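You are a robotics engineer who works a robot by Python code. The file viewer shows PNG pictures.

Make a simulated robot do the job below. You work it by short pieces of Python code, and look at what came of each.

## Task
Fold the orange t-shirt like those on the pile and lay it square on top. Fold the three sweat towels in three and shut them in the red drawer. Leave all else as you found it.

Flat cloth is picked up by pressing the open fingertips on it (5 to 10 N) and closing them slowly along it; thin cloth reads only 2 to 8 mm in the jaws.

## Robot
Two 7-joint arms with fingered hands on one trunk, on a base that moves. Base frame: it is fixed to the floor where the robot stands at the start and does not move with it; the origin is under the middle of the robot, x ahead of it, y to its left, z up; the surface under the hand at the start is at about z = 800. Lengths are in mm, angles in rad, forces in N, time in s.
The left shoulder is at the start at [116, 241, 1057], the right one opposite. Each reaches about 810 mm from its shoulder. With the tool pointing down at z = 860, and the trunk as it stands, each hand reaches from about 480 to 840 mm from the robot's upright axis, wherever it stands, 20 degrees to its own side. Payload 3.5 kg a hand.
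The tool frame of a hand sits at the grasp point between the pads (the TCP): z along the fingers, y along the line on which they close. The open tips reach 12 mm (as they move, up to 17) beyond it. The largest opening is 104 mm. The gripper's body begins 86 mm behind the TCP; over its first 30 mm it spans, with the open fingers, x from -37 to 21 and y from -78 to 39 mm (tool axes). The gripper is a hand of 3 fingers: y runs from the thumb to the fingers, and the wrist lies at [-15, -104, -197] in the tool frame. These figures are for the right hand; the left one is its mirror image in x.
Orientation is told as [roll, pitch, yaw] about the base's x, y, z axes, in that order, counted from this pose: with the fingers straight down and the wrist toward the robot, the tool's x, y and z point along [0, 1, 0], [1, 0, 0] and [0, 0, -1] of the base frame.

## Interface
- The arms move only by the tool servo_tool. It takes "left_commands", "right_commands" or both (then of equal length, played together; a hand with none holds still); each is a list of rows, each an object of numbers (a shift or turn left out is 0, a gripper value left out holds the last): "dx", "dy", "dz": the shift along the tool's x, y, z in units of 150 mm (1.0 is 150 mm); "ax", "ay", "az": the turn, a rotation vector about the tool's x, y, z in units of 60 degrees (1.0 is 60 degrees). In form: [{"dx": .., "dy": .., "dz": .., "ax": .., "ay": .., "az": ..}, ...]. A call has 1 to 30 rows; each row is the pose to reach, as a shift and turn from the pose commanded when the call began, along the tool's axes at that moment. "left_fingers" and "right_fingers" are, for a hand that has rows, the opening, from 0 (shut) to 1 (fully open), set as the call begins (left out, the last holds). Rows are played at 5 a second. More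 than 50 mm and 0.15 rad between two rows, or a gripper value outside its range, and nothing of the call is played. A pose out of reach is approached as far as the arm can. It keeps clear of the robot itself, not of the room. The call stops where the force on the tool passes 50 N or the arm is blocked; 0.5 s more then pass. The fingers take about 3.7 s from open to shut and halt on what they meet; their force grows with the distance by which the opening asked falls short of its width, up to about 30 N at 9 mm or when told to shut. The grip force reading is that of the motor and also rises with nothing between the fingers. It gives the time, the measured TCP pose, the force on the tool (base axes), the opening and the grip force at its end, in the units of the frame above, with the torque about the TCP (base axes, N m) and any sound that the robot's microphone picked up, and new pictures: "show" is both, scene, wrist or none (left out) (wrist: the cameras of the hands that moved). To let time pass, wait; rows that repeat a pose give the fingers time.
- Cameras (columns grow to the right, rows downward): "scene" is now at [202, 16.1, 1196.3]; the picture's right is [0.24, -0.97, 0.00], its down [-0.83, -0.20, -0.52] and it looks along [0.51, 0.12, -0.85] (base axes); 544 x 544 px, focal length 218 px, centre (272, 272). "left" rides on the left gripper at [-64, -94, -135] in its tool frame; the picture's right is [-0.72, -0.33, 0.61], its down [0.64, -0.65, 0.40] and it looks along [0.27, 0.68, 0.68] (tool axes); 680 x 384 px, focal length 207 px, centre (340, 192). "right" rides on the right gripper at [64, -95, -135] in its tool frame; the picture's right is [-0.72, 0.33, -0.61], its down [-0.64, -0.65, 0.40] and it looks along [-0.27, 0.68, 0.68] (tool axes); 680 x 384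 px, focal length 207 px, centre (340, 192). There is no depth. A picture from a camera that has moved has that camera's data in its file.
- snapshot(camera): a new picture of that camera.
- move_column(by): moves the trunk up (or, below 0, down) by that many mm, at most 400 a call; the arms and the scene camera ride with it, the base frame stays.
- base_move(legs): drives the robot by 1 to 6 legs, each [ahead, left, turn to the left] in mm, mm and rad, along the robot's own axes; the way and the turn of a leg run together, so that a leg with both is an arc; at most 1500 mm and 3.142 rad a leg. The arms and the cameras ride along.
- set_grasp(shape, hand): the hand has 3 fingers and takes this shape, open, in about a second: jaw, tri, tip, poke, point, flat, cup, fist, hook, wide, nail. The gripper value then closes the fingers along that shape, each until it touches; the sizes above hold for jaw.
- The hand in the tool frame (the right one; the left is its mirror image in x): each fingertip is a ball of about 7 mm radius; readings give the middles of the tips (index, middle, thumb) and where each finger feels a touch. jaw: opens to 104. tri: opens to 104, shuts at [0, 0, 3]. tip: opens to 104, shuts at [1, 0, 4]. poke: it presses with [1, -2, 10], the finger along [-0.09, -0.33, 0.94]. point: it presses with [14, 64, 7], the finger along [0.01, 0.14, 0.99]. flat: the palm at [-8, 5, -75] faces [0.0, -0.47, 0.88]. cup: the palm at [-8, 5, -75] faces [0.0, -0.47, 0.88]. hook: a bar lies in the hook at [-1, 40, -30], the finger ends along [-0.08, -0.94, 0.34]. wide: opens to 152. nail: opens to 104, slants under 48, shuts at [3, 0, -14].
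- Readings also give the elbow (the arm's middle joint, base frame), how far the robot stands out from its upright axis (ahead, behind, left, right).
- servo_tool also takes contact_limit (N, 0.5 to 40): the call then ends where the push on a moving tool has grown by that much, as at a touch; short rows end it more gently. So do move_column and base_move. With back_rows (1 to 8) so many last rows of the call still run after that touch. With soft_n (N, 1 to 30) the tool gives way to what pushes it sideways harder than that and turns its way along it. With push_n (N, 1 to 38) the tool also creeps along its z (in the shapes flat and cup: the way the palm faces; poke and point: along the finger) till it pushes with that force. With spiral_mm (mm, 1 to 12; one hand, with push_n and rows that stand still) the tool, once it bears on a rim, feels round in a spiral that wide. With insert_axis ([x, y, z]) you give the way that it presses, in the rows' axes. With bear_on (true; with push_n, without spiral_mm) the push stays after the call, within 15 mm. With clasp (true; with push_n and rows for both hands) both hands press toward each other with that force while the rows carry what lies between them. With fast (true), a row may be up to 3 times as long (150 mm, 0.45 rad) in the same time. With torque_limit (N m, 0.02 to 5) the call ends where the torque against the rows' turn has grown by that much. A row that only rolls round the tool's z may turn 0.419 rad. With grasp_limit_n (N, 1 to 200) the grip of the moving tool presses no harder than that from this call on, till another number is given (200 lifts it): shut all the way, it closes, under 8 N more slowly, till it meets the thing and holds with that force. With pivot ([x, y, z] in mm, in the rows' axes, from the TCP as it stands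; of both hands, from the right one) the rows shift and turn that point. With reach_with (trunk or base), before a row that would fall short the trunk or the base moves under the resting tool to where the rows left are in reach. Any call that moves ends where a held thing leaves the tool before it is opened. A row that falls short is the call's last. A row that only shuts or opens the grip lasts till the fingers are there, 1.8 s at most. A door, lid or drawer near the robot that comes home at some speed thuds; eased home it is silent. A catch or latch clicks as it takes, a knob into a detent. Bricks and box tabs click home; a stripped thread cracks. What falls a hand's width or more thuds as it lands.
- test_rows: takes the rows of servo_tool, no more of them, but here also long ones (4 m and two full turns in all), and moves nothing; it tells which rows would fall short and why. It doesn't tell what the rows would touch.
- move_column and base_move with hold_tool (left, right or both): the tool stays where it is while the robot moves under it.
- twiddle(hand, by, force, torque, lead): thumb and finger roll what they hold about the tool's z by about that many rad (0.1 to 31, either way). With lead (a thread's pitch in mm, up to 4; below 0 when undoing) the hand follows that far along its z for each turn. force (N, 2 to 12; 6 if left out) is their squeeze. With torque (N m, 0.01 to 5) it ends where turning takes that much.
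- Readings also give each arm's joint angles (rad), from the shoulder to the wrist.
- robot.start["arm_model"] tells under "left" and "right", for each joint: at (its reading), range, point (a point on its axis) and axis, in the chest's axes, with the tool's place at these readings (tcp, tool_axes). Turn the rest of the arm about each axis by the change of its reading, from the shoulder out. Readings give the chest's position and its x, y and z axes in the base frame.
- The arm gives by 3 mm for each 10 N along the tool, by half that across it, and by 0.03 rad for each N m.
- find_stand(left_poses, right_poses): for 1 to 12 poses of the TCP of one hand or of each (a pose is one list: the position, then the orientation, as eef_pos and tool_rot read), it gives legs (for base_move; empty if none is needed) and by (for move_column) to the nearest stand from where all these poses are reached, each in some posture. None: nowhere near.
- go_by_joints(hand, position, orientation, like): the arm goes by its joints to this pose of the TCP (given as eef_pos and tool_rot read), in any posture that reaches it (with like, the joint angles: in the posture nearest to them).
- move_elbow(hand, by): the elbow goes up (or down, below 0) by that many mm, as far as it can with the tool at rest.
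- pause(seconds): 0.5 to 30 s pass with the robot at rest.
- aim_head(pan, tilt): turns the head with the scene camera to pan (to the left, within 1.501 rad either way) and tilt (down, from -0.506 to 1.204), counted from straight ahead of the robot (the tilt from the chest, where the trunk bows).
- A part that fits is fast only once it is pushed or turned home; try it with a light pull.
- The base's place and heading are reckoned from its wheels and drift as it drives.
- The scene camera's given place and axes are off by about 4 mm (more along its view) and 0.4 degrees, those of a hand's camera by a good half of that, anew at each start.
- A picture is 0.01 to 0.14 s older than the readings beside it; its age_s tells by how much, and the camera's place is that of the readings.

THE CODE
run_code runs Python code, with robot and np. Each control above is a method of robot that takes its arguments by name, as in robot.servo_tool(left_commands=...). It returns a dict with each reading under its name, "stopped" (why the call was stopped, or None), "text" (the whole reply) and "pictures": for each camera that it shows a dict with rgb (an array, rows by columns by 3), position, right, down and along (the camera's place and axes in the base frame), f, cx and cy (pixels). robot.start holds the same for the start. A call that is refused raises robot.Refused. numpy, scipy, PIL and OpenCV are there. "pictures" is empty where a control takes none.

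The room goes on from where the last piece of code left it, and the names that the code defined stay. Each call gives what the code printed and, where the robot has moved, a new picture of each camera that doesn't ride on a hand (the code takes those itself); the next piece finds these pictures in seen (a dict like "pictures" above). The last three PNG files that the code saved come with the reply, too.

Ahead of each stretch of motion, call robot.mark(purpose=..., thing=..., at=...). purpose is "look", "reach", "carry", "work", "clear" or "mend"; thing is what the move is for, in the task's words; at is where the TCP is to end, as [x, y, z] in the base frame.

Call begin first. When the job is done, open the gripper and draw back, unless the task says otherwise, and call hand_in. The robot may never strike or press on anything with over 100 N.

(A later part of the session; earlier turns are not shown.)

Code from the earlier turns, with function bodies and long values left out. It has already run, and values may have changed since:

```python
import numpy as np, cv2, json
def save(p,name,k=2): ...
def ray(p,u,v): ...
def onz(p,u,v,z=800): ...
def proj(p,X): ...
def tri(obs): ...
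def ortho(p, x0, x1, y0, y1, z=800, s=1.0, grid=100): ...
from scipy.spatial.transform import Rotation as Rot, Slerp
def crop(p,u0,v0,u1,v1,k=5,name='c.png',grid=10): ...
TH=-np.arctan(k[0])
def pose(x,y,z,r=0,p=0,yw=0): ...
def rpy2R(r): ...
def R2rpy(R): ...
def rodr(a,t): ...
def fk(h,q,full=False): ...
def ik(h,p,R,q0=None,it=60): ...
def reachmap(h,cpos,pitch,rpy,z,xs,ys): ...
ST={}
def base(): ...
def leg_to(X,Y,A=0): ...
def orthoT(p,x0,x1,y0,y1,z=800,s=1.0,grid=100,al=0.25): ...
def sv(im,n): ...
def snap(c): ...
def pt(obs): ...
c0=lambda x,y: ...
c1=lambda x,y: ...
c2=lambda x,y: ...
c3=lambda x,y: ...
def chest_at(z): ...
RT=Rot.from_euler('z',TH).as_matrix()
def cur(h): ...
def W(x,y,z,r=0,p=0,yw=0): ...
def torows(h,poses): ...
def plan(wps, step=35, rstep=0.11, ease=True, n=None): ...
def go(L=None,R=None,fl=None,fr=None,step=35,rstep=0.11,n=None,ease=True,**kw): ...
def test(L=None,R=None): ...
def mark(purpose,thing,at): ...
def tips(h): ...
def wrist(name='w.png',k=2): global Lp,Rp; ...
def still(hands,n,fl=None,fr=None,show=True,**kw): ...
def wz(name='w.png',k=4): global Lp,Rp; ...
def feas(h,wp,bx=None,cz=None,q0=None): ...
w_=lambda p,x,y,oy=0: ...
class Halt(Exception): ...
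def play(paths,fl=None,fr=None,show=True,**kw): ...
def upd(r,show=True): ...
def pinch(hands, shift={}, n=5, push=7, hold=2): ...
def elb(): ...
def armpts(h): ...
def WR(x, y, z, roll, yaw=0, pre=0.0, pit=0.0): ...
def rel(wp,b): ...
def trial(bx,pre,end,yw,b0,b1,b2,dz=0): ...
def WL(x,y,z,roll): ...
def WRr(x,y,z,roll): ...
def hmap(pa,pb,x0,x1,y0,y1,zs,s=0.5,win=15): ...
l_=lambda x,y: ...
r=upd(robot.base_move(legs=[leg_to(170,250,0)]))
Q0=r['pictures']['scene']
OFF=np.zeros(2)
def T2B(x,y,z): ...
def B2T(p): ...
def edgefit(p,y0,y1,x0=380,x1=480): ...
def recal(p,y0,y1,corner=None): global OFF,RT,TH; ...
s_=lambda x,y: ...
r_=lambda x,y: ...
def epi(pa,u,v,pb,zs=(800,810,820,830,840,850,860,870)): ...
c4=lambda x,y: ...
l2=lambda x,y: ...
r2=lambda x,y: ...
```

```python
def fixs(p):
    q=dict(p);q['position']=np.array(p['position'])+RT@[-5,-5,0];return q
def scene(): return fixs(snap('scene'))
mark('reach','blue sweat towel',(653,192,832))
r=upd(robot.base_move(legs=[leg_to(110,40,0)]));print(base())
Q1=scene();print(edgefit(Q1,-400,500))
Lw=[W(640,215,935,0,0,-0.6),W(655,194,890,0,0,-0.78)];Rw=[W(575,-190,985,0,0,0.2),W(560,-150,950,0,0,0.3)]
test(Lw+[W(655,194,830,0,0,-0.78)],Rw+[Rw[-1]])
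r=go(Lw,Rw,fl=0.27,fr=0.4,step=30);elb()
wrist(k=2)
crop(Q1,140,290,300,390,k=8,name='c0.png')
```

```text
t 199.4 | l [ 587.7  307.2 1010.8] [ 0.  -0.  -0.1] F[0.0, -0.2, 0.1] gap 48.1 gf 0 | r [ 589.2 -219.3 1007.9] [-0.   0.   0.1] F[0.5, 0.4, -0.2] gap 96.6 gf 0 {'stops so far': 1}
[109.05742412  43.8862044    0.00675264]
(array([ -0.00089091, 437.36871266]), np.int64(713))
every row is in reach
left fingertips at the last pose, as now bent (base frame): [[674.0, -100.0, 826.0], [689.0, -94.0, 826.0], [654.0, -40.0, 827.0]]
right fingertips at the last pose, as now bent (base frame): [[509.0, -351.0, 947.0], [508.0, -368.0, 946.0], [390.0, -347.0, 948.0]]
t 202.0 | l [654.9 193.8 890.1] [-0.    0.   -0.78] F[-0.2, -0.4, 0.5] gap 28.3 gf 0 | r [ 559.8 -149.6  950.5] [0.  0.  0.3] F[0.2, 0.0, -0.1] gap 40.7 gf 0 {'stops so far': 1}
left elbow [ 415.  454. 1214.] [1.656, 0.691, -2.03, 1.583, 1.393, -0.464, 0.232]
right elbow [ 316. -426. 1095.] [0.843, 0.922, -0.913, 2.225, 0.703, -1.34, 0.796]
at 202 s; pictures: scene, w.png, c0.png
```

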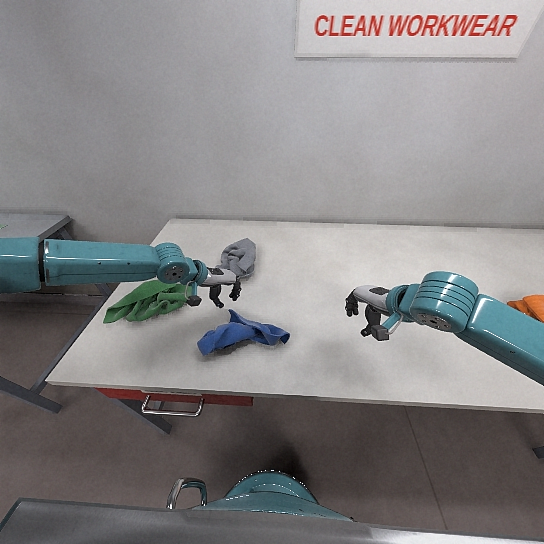

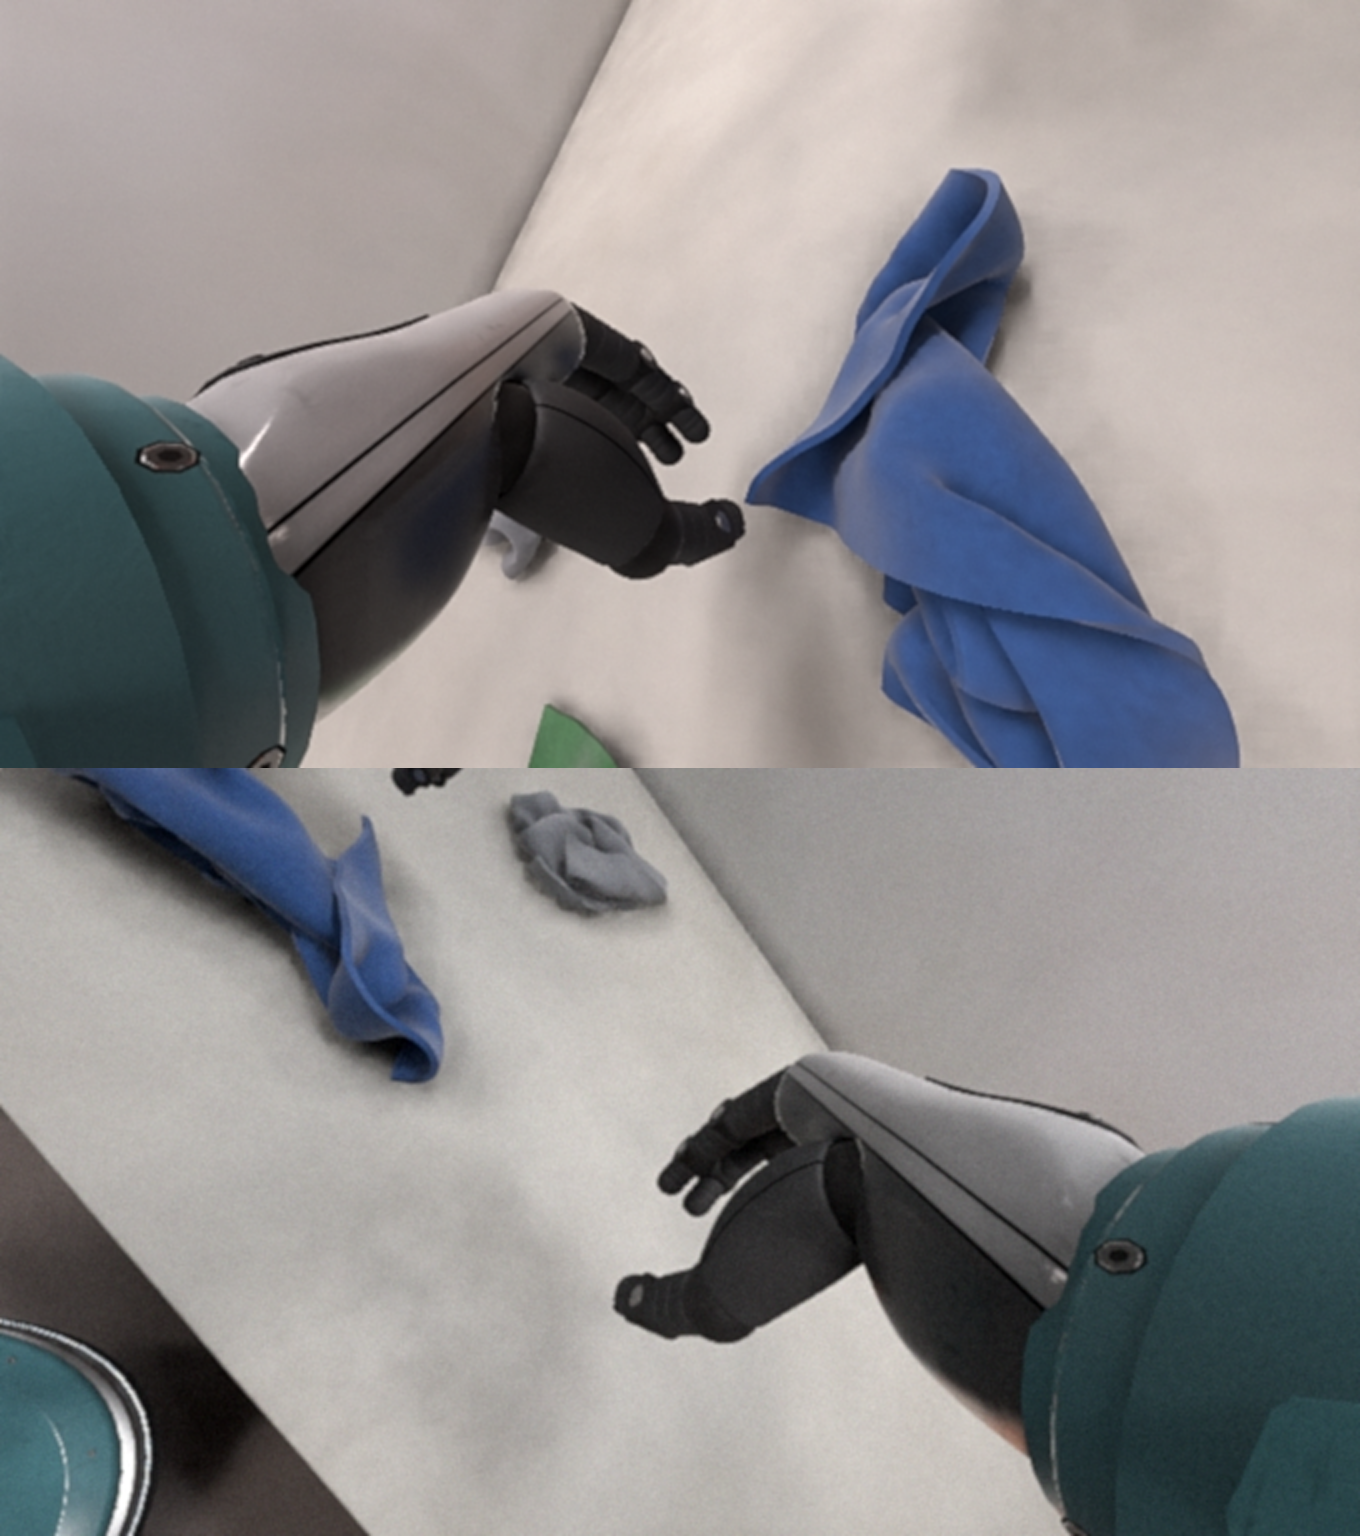

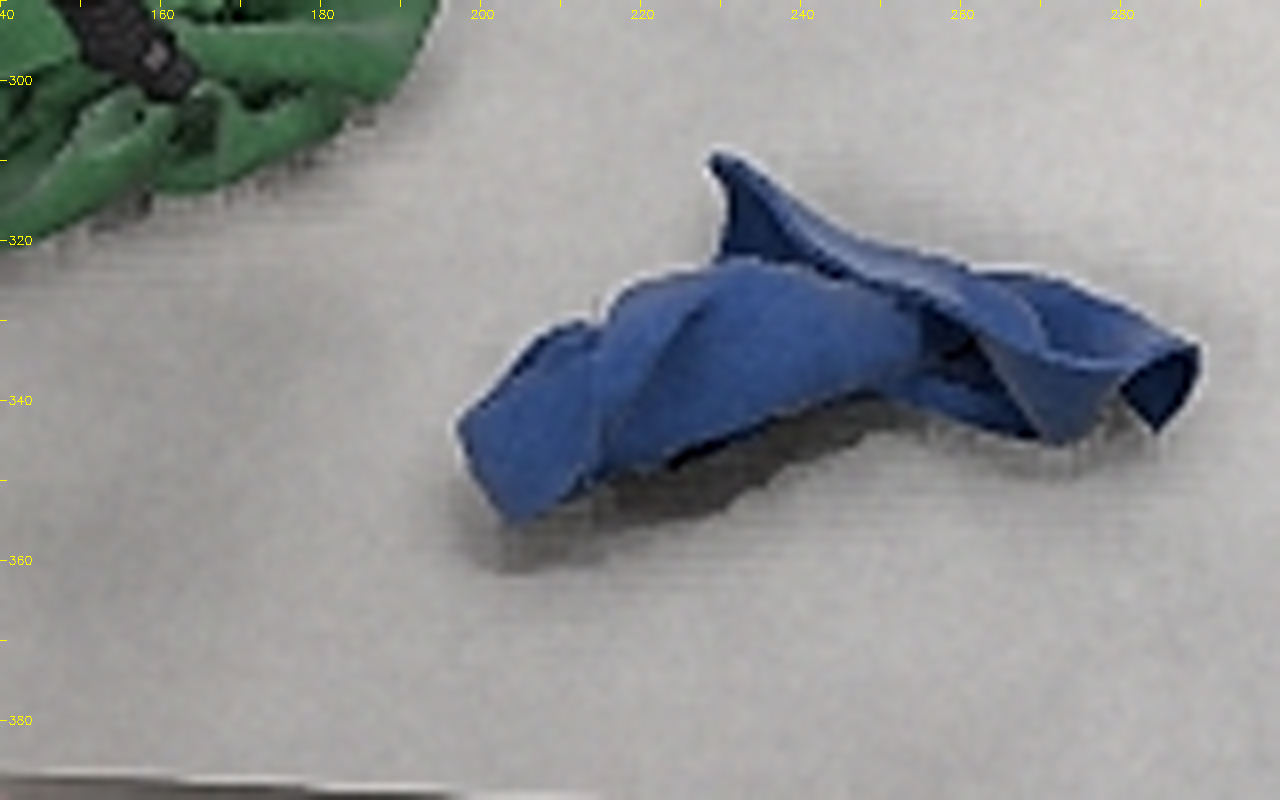

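```python
s8=lambda x,y:(Q1,140+x/8,290+y/8)
print('E',pt([l2(746,498),r2(365,816)]),pt([l2(746,498),r2(365,816),s8(712,155)]))
print('edge',pt([l2(770,463),s8(755,185)]),pt([l2(822,437),s8(815,255)]),pt([l2(835,528),s8(718,258)]))
print('F',pt([r2(393,1079),s8(1157,433)]),'fold',pt([r2(440,1050),s8(1200,350),l2(975,170)]))
print(tips('left').round())
for z in (820,830,840,850):print(z,[B2T(onz(*l2(*a),z=z))[:2].round().tolist() for a in [(746,498),(770,463),(800,448),(822,437),(800,513),(835,528),(850,470)]])
```

```text
E (array([656.6, 197.7, 840.6]), [array([0.5, 0.2]), array([ 0.4, -0.1])]) (array([657.3, 197.6, 841.4]), [array([-0.5, -0.2]), array([ 1. , -0.4]), array([-0.1,  0.7])])
edge (array([647.6, 178.4, 840.8]), [array([0.5, 0.3]), array([ 0.1, -0.2])]) (array([634.7, 155.1, 815.2]), [array([0.8, 0.6]), array([ 0.2, -0.3])]) (array([625.3, 195.9, 815. ]), [array([-3.9, -4.6]), array([-1.2,  1.3])])
F (array([573.5,  20.5, 800.3]), [array([ 0., -0.]), array([0., 0.])]) fold (array([582.6,   9.5, 840. ]), [array([-5.8,  2.7]), array([-0.9,  0.6]), array([-9.8, -3. ])])
[[665. 174. 887.]
 [677. 187. 886.]
 [639. 210. 887.]]
820 [[670.0, 196.0], [660.0, 174.0], [644.0, 163.0], [634.0, 156.0], [637.0, 197.0], [619.0, 200.0], [617.0, 171.0]]
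830 [[664.0, 197.0], [654.0, 176.0], [640.0, 166.0], [629.0, 159.0], [633.0, 198.0], [615.0, 200.0], [613.0, 173.0]]
840 [[658.0, 198.0], [649.0, 178.0], [635.0, 168.0], [625.0, 162.0], [628.0, 199.0], [612.0, 201.0], [609.0, 175.0]]
850 [[651.0, 198.0], [643.0, 180.0], [630.0, 171.0], [620.0, 165.0], [624.0, 199.0], [608.0, 202.0], [606.0, 178.0]]
at 202 s; pictures: none, as the robot has not moved
```

```python
r=go([W(654,186,858,0,0,-0.68),W(650,186,833,0,0,-0.62)],None,step=18)
r=still(['left'],6,fl=0)
wz('w0.png')
mark('work','blue sweat towel',(600,170,1010))
r=go([W(652,188,870,0,0,-0.6),W(625,180,950,0,0,-0.35),W(600,170,1010,0,0,-0.1)],None,step=25)
print(ST['left_fingertips'])
wrist(k=1.5);Q1=scene();crop(Q1,140,230,340,400,k=6,name='c0.png')
```

```text
t 203.6 | l [650.3 186.  832.7] [ 0.    0.   -0.62] F[0.3, -0.2, 0.5] gap 28.3 gf 0 | r [ 560.1 -149.9  950.7] [0.  0.  0.3] F[0.5, 0.2, 0.2] gap 40.9 gf 0 {'stops so far': 1}
t 206.6 | l [650.4 186.1 832.9] [ 0.    0.   -0.62] F[0.2, -0.5, 0.8] gap 0.0 gf 30 | r [ 560.1 -150.   950.6] [0.  0.  0.3] F[0.6, 0.0, 0.3] gap 40.9 gf 0 {'stops so far': 1}
t 209.1 | l [ 599.4  170.2 1009.3] [-0.   -0.   -0.11] F[0.3, -0.1, -0.2] gap 0.0 gf 30 | r [ 560.  -149.7  950.4] [0.  0.  0.3] F[0.8, 0.2, 0.0] gap 40.9 gf 0 {'stops so far': 1}
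[[-7.0, 5.2, 4.6], [10.2, -0.2, 4.0], [0.1, -6.6, 4.4]]
at 210 s; pictures: scene, w0.png, w.png, c0.png
```

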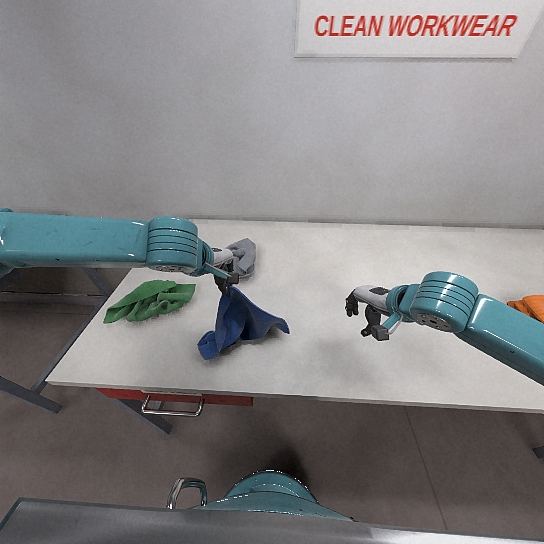

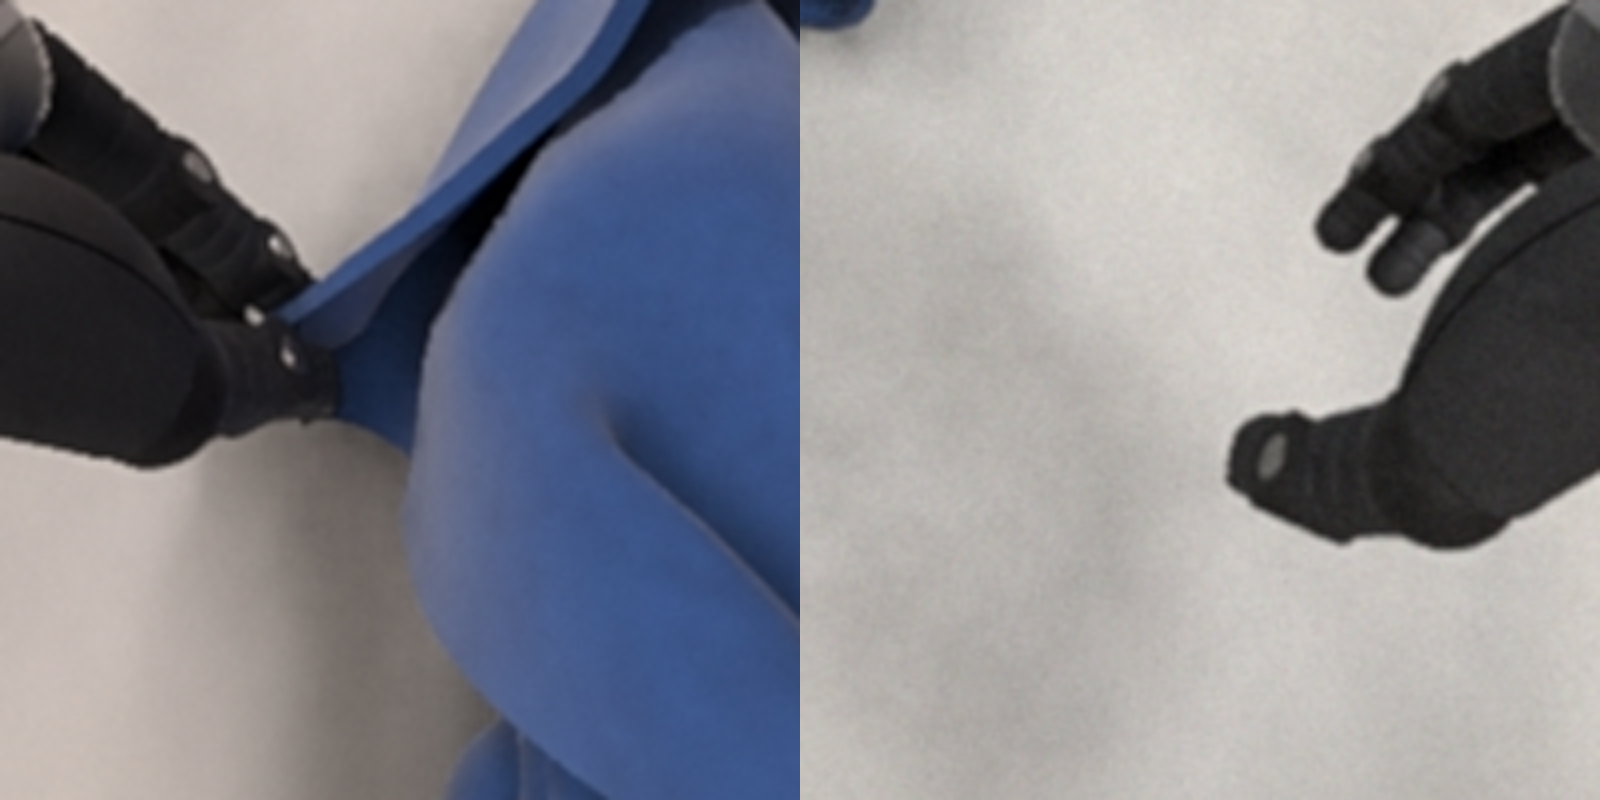

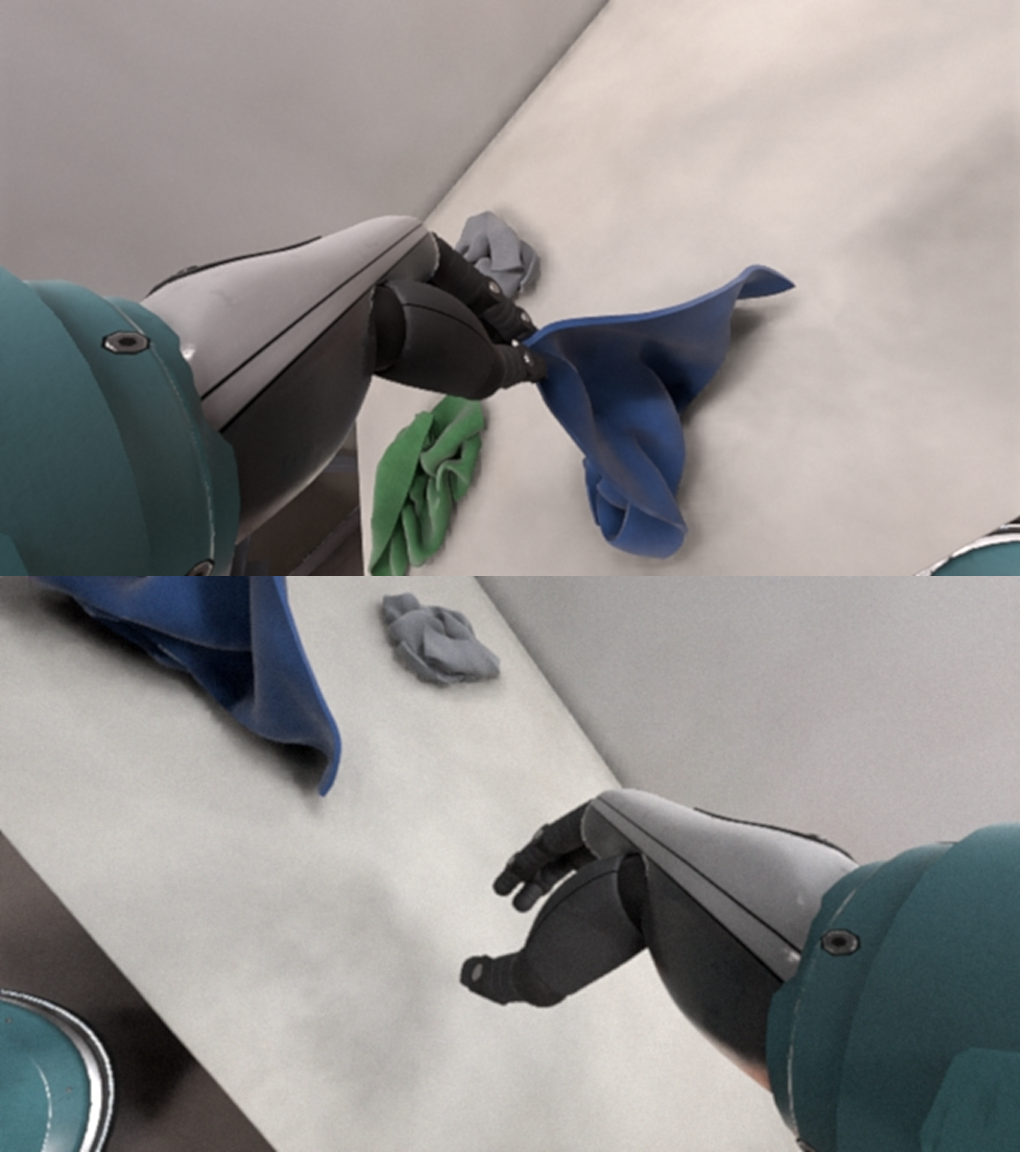

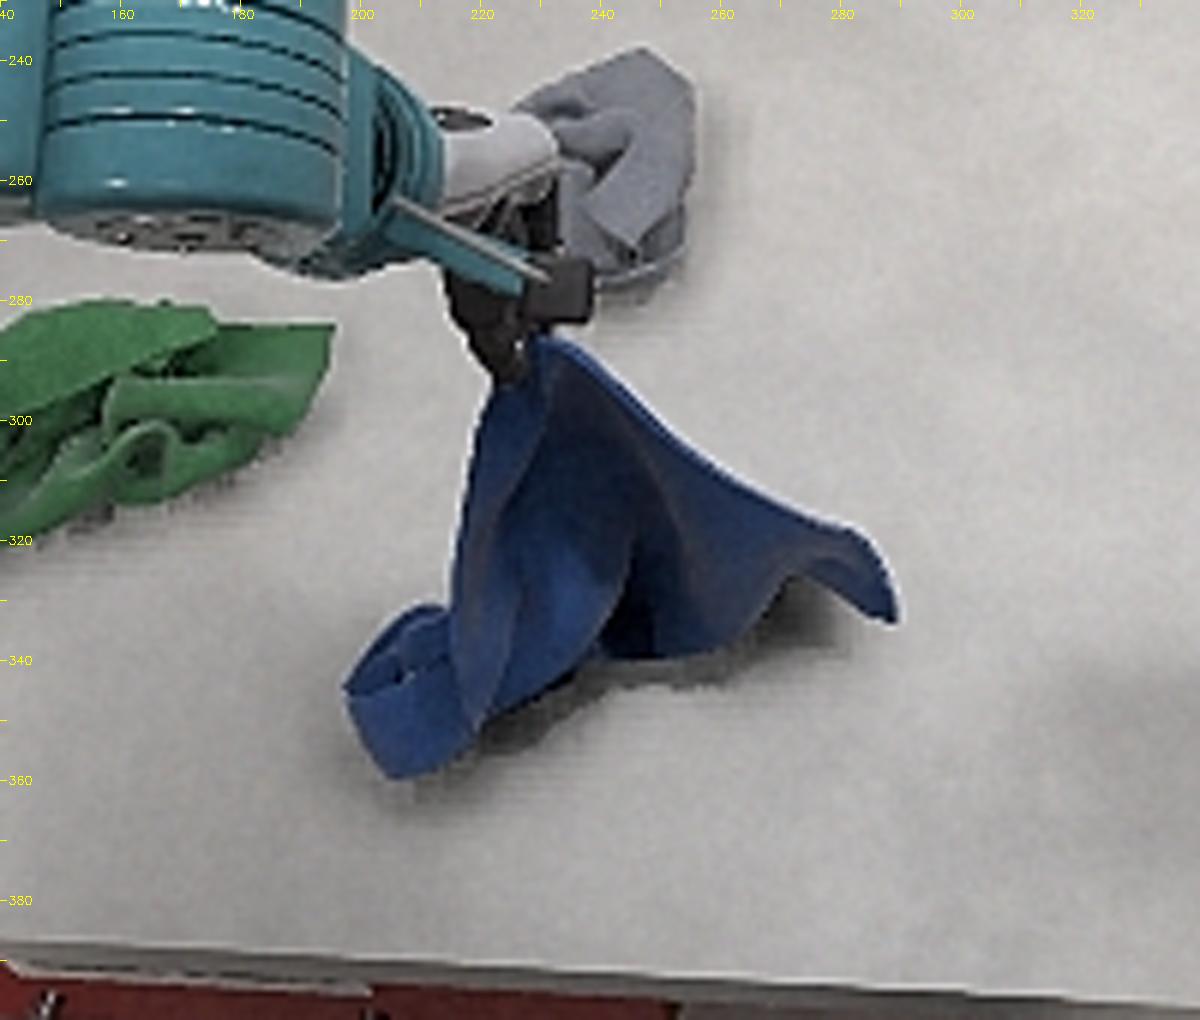

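```python
s6=lambda x,y:(Q1,140+x/6,230+y/6)
print('F',pt([l_(795,286),r_(323,796),s6(897,622)]))
print('bend',pt([l_(757,265),r_(339,745),s6(855,528)]))
print('lower',pt([l_(738,298),r_(290,742),s6(795,577)]))
crop(Lp,450,150,560,240,k=8,name='c0.png');crop(Rp,140,50,250,160,k=8,name='c1.png')
```

```text
F (array([502.8, -12.2, 939. ]), [array([181. , -16.8]), array([  79.4, -192.5]), array([11.4,  9.1])])
bend (array([508.5,  -1.9, 985.5]), [array([224.2, -41.3]), array([  73.9, -261.7]), array([15.4, 11. ])])
lower (array([502.5,  11.7, 972.7]), [array([211.3, -21.4]), array([  53.7, -261.9]), array([18.8,  8.2])])
at 210 s; pictures: c0.png, c1.png
```

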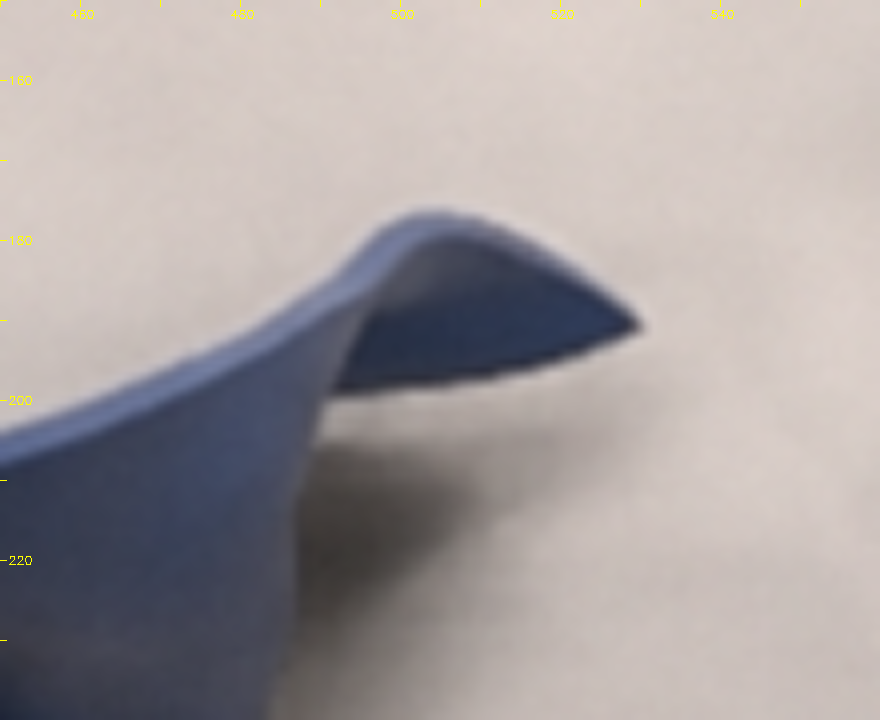

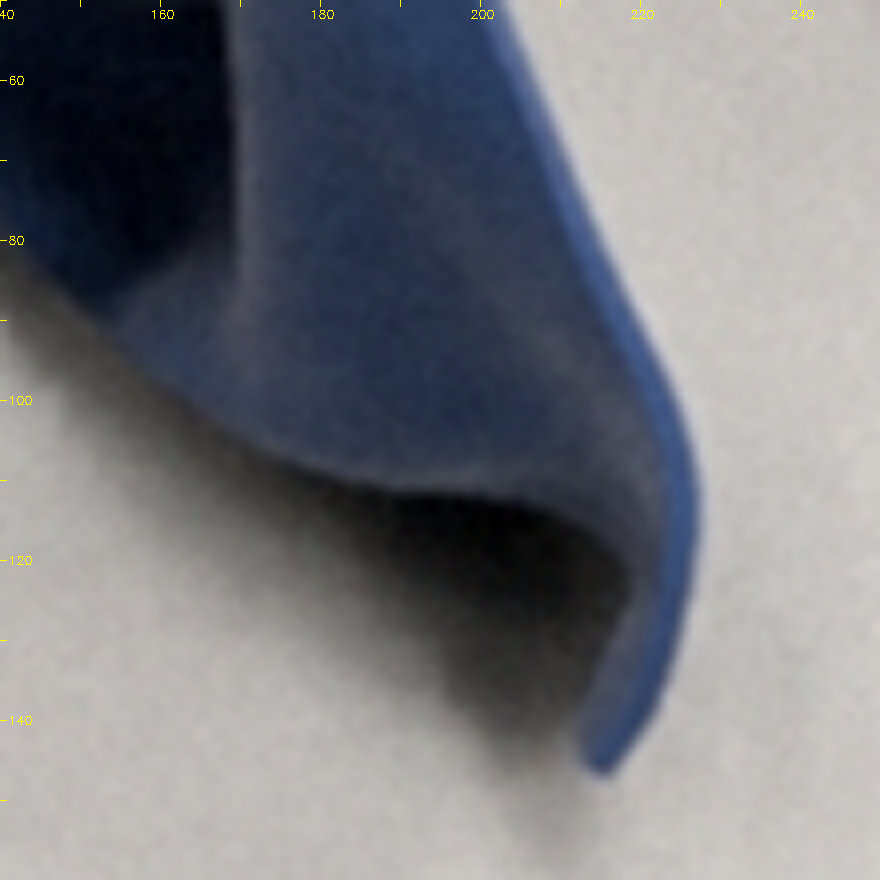

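```python
REG={}
_crop=crop
def crop(p,u0,v0,u1,v1,k=5,name='c.png',grid=10):
    REG[name[:-4]]=(p,u0,v0,k);_crop(p,u0,v0,u1,v1,k,name,grid)
def at(n,x,y):
    p,u0,v0,k=REG[n];return (p,u0+x/k,v0+y/k)
REG['c0']=(Lp,450,150,8);REG['c1']=(Rp,140,50,8);REG['c2']=(Q1,140,230,6)
print('F',pt([at('c0',642,326),at('c1',603,775),at('c2',897,622)]))
def curve3(na,A,nb,Bc):
    # for each point of A, the best matching point on polyline Bc
    Bc=np.array(Bc,float);dense=np.vstack([np.linspace(Bc[i],Bc[i+1],25) for i in range(len(Bc)-1)]);out=[]
    for a in A:
        c=[(sum(np.linalg.norm(e) for e in es),X) for X,es in (tri([at(na,*a),at(nb,*b)]) for b in dense)]
        e,X=min(c,key=lambda t:t[0]);out.append((B2T(X).round().tolist(),round(float(e),1)))
    return out
print(curve3('c0',[(642,326),(560,268),(450,218),(380,250),(300,310),(150,390),(0,450)],'c1',[(603,775),(650,700),(680,600),(683,480),(640,350),(570,190),(490,0)]))
```

```text
F (array([584.7,   7.4, 836.5]), [array([-0.6, -0.6]), array([ 0.6, -0.9]), array([0.1, 0.7])])
[([584.0, 7.0, 835.0], 0.0), ([592.0, 12.0, 853.0], 0.2), ([595.0, 25.0, 887.0], 0.0), ([598.0, 33.0, 886.0], 0.0), ([613.0, 36.0, 852.0], 0.0), ([632.0, 53.0, 819.0], 0.0), ([609.0, 87.0, 893.0], 0.0)]
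at 210 s; pictures: none, as the robot has not moved
```

```python
mark('reach','blue sweat towel',(591,20,844))
o=(1.05,0,-0.35)
Rw=[W(565,-90,905,0.55,0,0),W(579,-22,866,*o)]
test(None,Rw+[W(591,20,844,*o)])
r=go(None,Rw,fr=0.36,step=30,rstep=0.12);elb()
wrist(k=1.5)
crop(Lp,450,100,680,280,k=5,name='c0.png');crop(Rp,220,120,420,320,k=5,name='c1.png')
```

```text
every row is in reach
right fingertips at the last pose, as now bent (base frame): [[567.0, -221.0, 847.0], [561.0, -227.0, 832.0], [522.0, -185.0, 842.0]]
t 213.0 | l [ 599.4  170.  1009.5] [-0.   -0.   -0.11] F[0.3, 0.2, 0.0] gap 0.0 gf 30 | r [578.9 -22.6 865. ] [ 1.05  0.   -0.35] F[-2.1, 4.1, 2.3] gap 38.4 gf 0 {'stops so far': 1}
left elbow [ 411.  460. 1250.] [1.775, 0.723, -1.777, 2.091, 0.916, -1.251, 1.41]
right elbow [ 192. -317.  954.] [0.105, 0.45, -0.574, 1.918, 0.089, -0.517, 1.55]
at 213 s; pictures: scene, w.png, c0.png, c1.png
```

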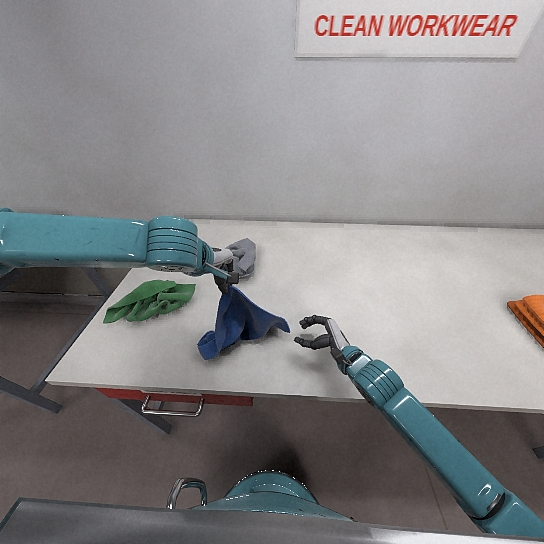

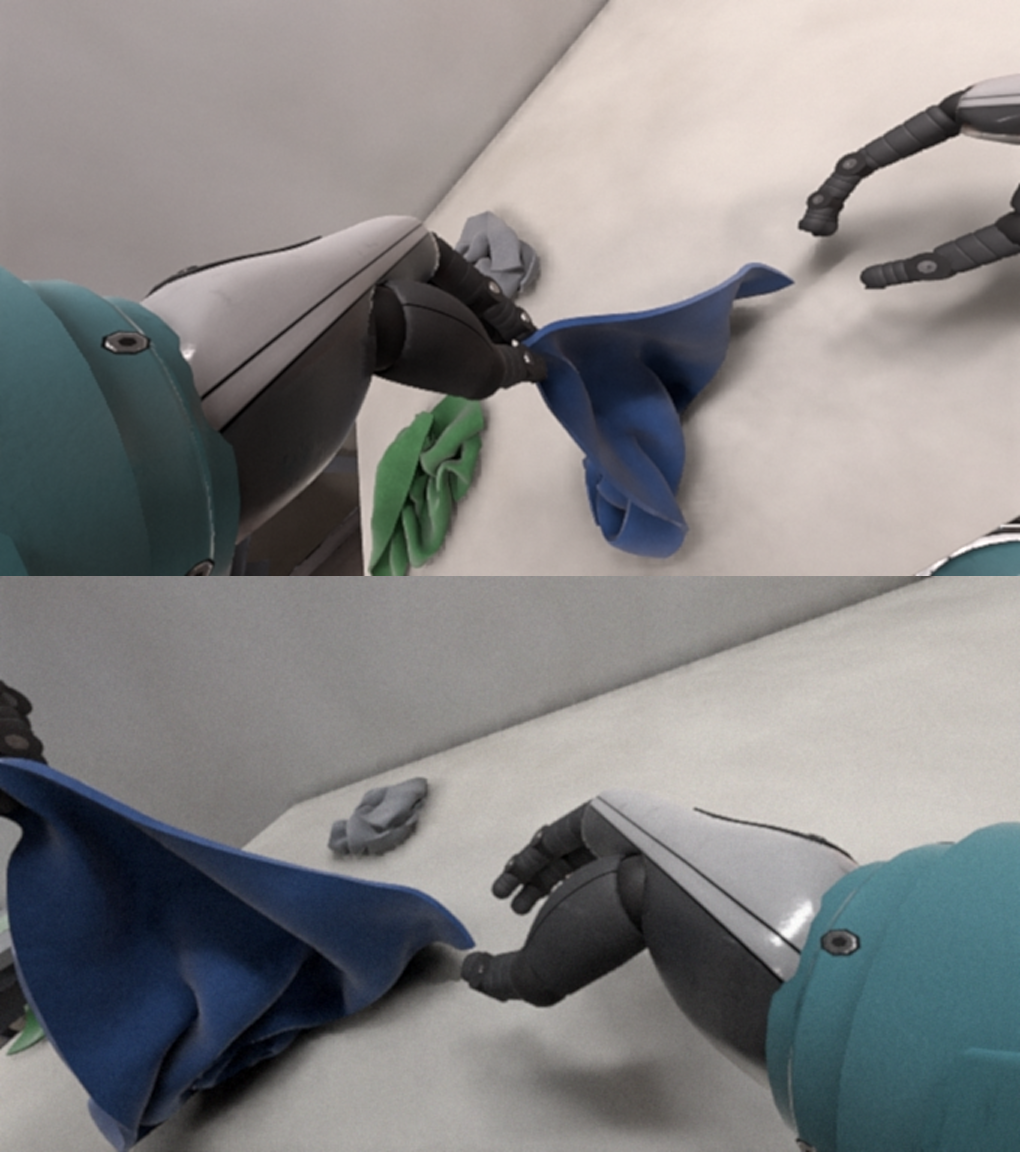

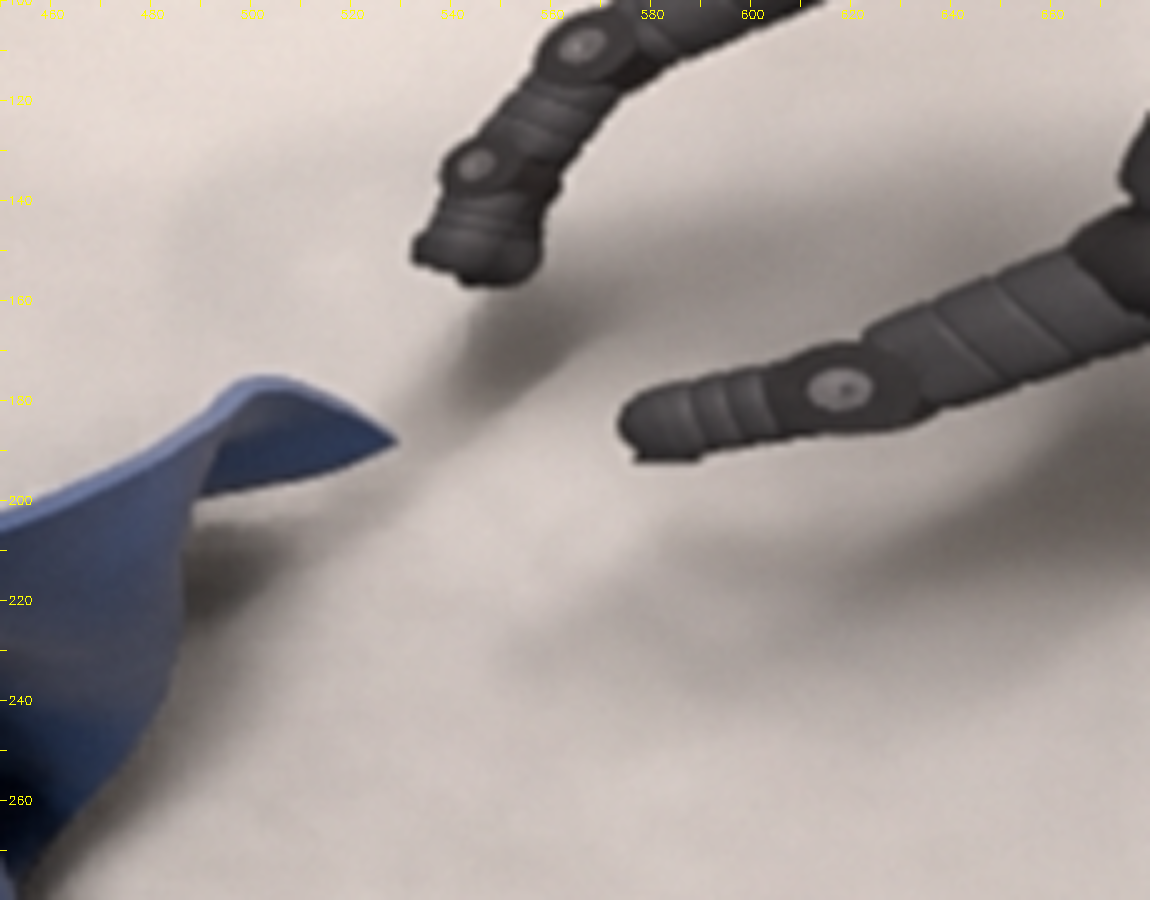

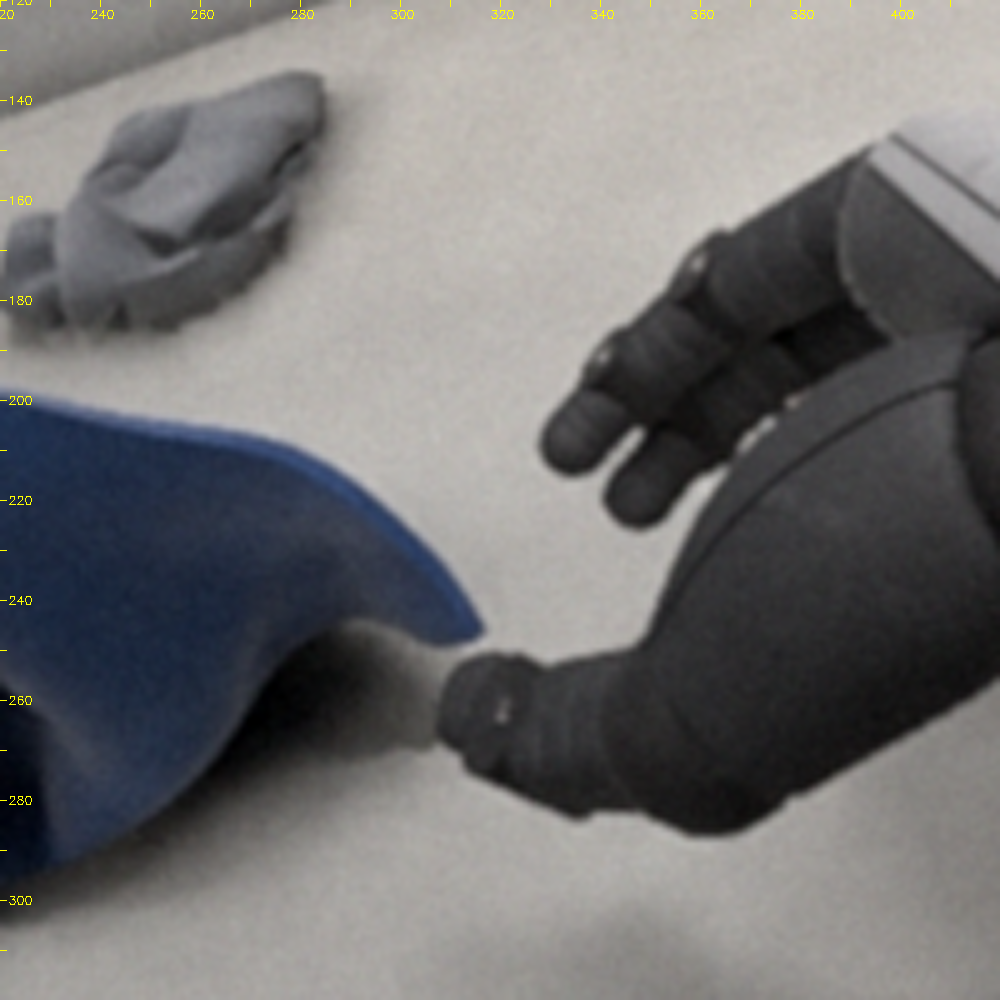

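```python
print('F',pt([at('c0',398,441),at('c1',484,633)]))
print(curve3('c0',[(350,408),(290,380),(240,385),(200,425)],'c1',[(484,633),(440,570),(360,490),(290,452),(200,435),(100,412),(0,392)]))
print(curve3('c0',[(340,468),(270,484),(205,496)],'c1',[(484,633),(440,648),(400,632),(350,621),(300,645)]))
```

```text
F (array([588.1,   4.2, 838.1]), [array([-0.7, -2. ]), array([-1. ,  2.5])])
[([596.0, 7.0, 845.0], 0.1), ([587.0, 30.0, 906.0], 0.0), ([611.0, 21.0, 863.0], 0.0), ([623.0, 24.0, 828.0], 0.2)]
[([584.0, 24.0, 856.0], 0.1), ([595.0, 32.0, 845.0], 0.0), ([607.0, 40.0, 832.0], 0.1)]
at 213 s; pictures: none, as the robot has not moved
```

```python
r=go(None,[W(598,19,848,*o)],step=14)
r=still(['right'],7,fr=0)
print(ST['right_fingertips'],np.linalg.norm(cur('left')[0]-cur('right')[0]))
mark('work','blue sweat towel',(560,-110,1130))
Lw=[W(590,165,1050,0,0,-0.05),W(570,150,1130,0,0,0)];Rw=[W(590,-30,930,0.7,0,-0.25),W(570,-95,1130,0,0,0)]
test(Lw,Rw)
r=go(Lw,Rw,step=30);elb()
wrist(k=1.5);Q1=scene();crop(Q1,140,200,380,420,k=5,name='c0.png')
```

```text
t 214.5 | l [ 599.3  170.1 1009.4] [-0.   -0.   -0.11] F[0.0, 0.0, -0.2] gap 0.0 gf 30 | r [598.2  19.8 848.6] [ 1.05  0.   -0.35] F[-2.0, 3.8, 2.1] gap 38.4 gf 0 {'stops so far': 1}
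t 218.1 | l [ 599.3  170.1 1009.4] [-0.   -0.   -0.11] F[0.0, -0.2, 0.0] gap 0.0 gf 30 | r [598.1  19.4 848.7] [ 1.05  0.   -0.35] F[-2.1, 3.9, 2.2] gap 0.0 gf 30 {'stops so far': 1}
[[5.4, 1.2, 4.8], [-11.0, 0.4, 4.0], [1.3, -10.2, 2.4]] 220.31182446704935
every row is in reach
left fingertips at the last pose, as now bent (base frame): [[574.0, -87.0, 1125.0], [575.0, -69.0, 1126.0], [565.0, -76.0, 1126.0]]
right fingertips at the last pose, as now bent (base frame): [[481.0, -299.0, 1126.0], [473.0, -315.0, 1126.0], [469.0, -300.0, 1126.0]]
t 221.2 | l [ 570.2  149.4 1130.5] [0.   0.   0.01] F[-0.3, -2.4, 0.0] gap 0.0 gf 30 | r [ 568.   -95.  1129.7] [ 0.   -0.01 -0.  ] F[0.8, 2.1, -0.7] gap 0.0 gf 30 {'stops so far': 1}
left elbow [ 411.  438. 1318.] [2.016, 0.639, -1.607, 2.117, 1.248, -1.517, 1.497]
right elbow [ 428. -346. 1179.] [1.407, 0.579, -0.911, 2.173, 0.946, -1.981, 1.201]
at 222 s; pictures: scene, w.png, c0.png
```

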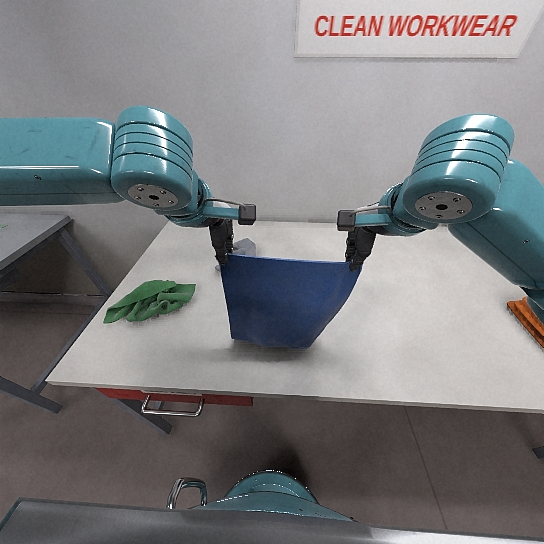

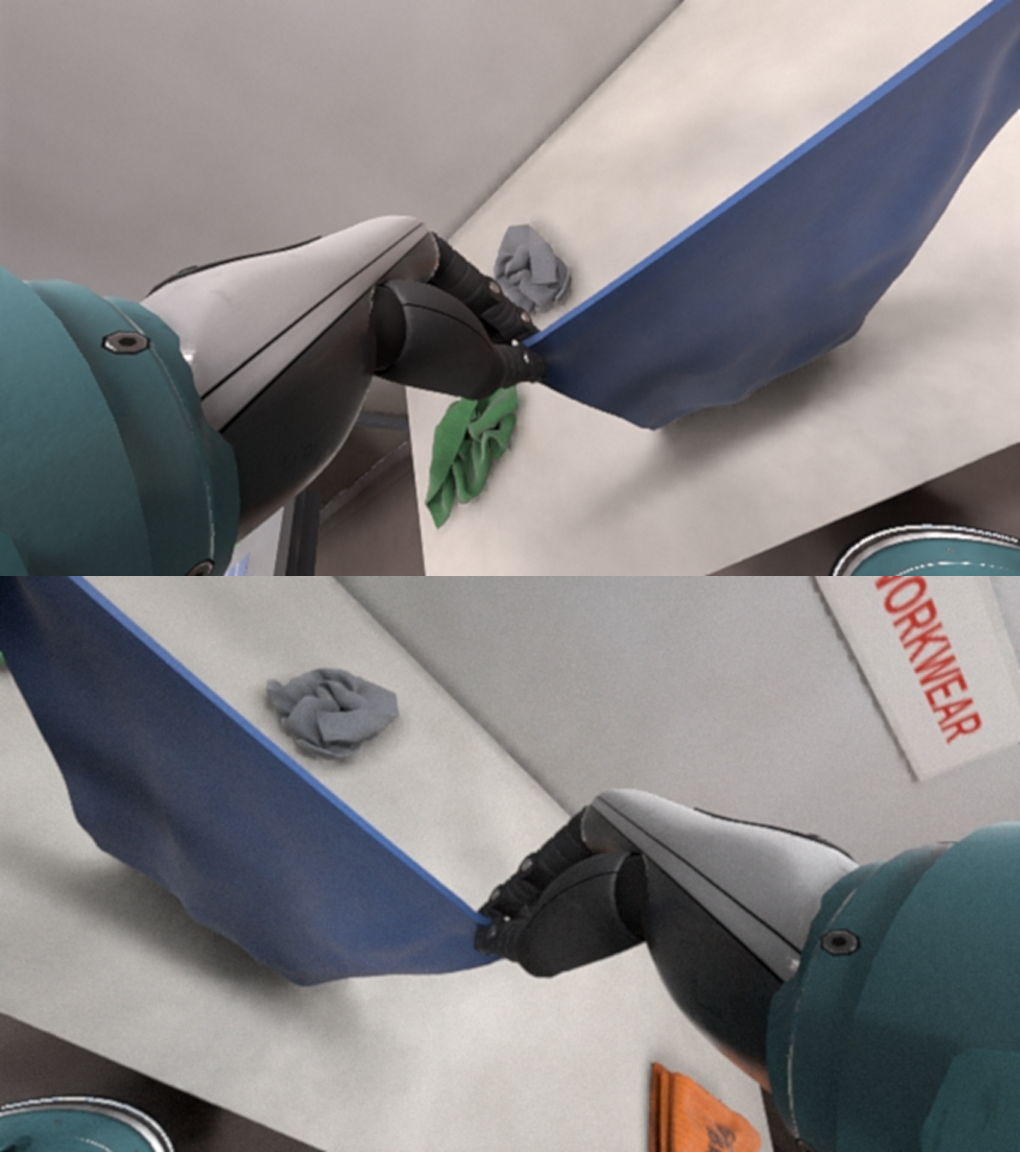

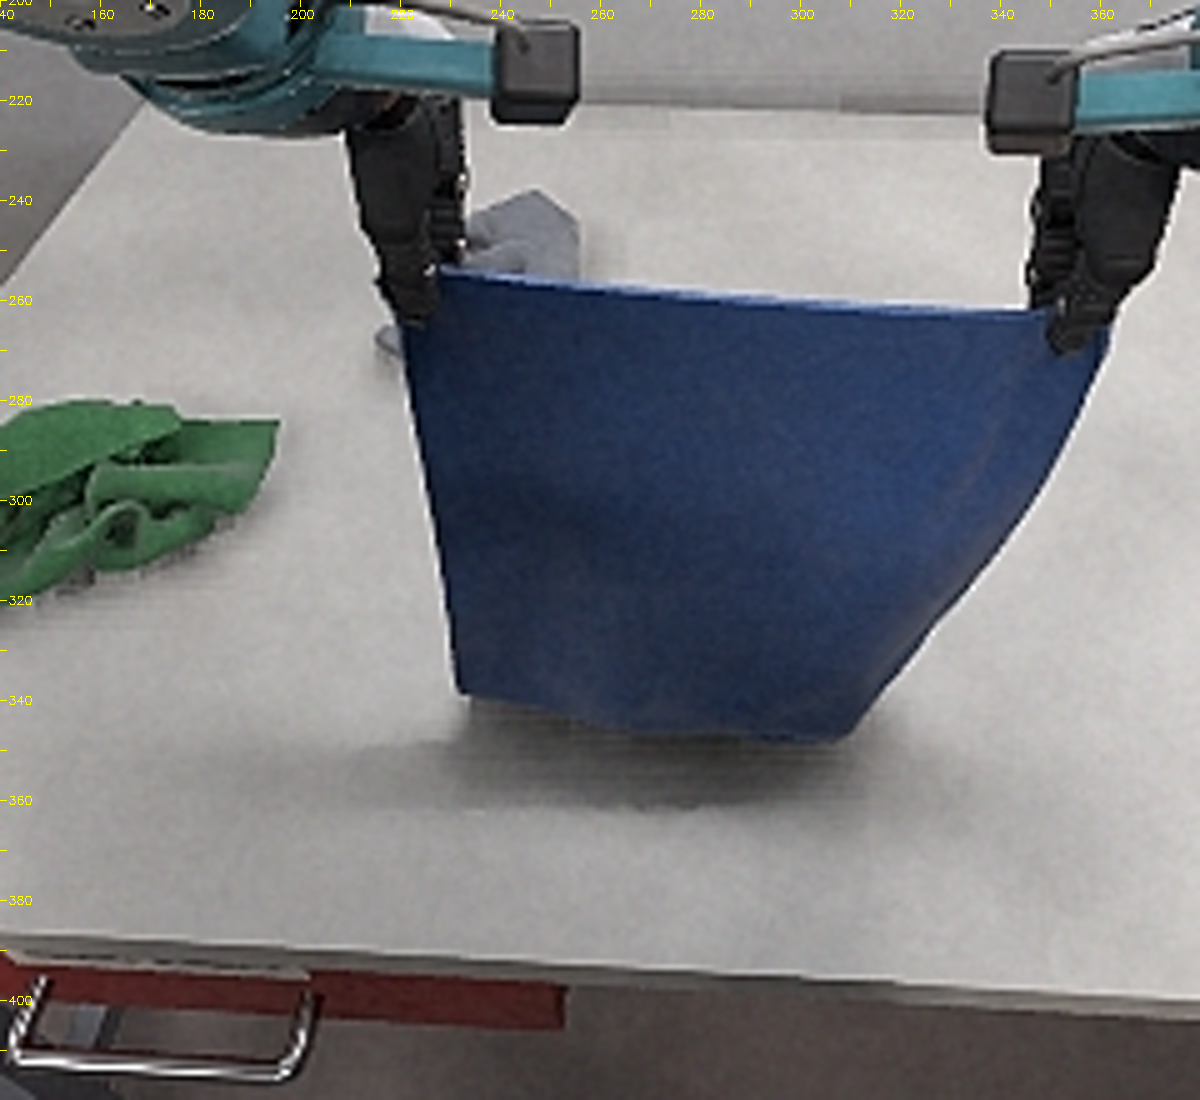

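```python
l15=lambda x,y:(Lp,x/1.5,y/1.5);r15=lambda x,y:(Rp,x/1.5,(y-576)/1.5)
print('BL',pt([l15(652,429),r15(76,815),at('c0',457,691)]))
print('BR',pt([l15(854,338),r15(303,985),at('c0',848,738)]))
def onx(p,u,v,X):
    o,d=ray(p,u,v);oT=B2T(o);dT=RT.T@d;return oT+dT*(X-oT[0])/dT[0]
for a in [(440,266),(1050,312),(1110,330),(400,320)]:print(onx(*at('c0',*a),566).round())
```

```text
BL (array([550.1, 167. , 888.6]), [array([-1.8,  3.9]), array([ 3.8, 13.4]), array([-1.6, -5.6])])
BR (array([545.2, -44.6, 839.2]), [array([-1.3, -2.7]), array([-1.4,  2. ]), array([-0.8,  0.1])])
[ 566.  140. 1141.]
[ 566.  -90. 1129.]
[ 566. -114. 1121.]
[ 566.  160. 1113.]
at 222 s; pictures: none, as the robot has not moved
```

```python
def bright(p,g=0.6):
    q=dict(p);q['rgb']=(255*(p['rgb']/255.)**g).astype(np.uint8);return q
crop(bright(Rp),0,60,350,300,k=4,name='c1.png');crop(bright(Lp),340,0,680,300,k=4,name='c2.png')
```

```text
at 222 s; pictures: c1.png, c2.png
```

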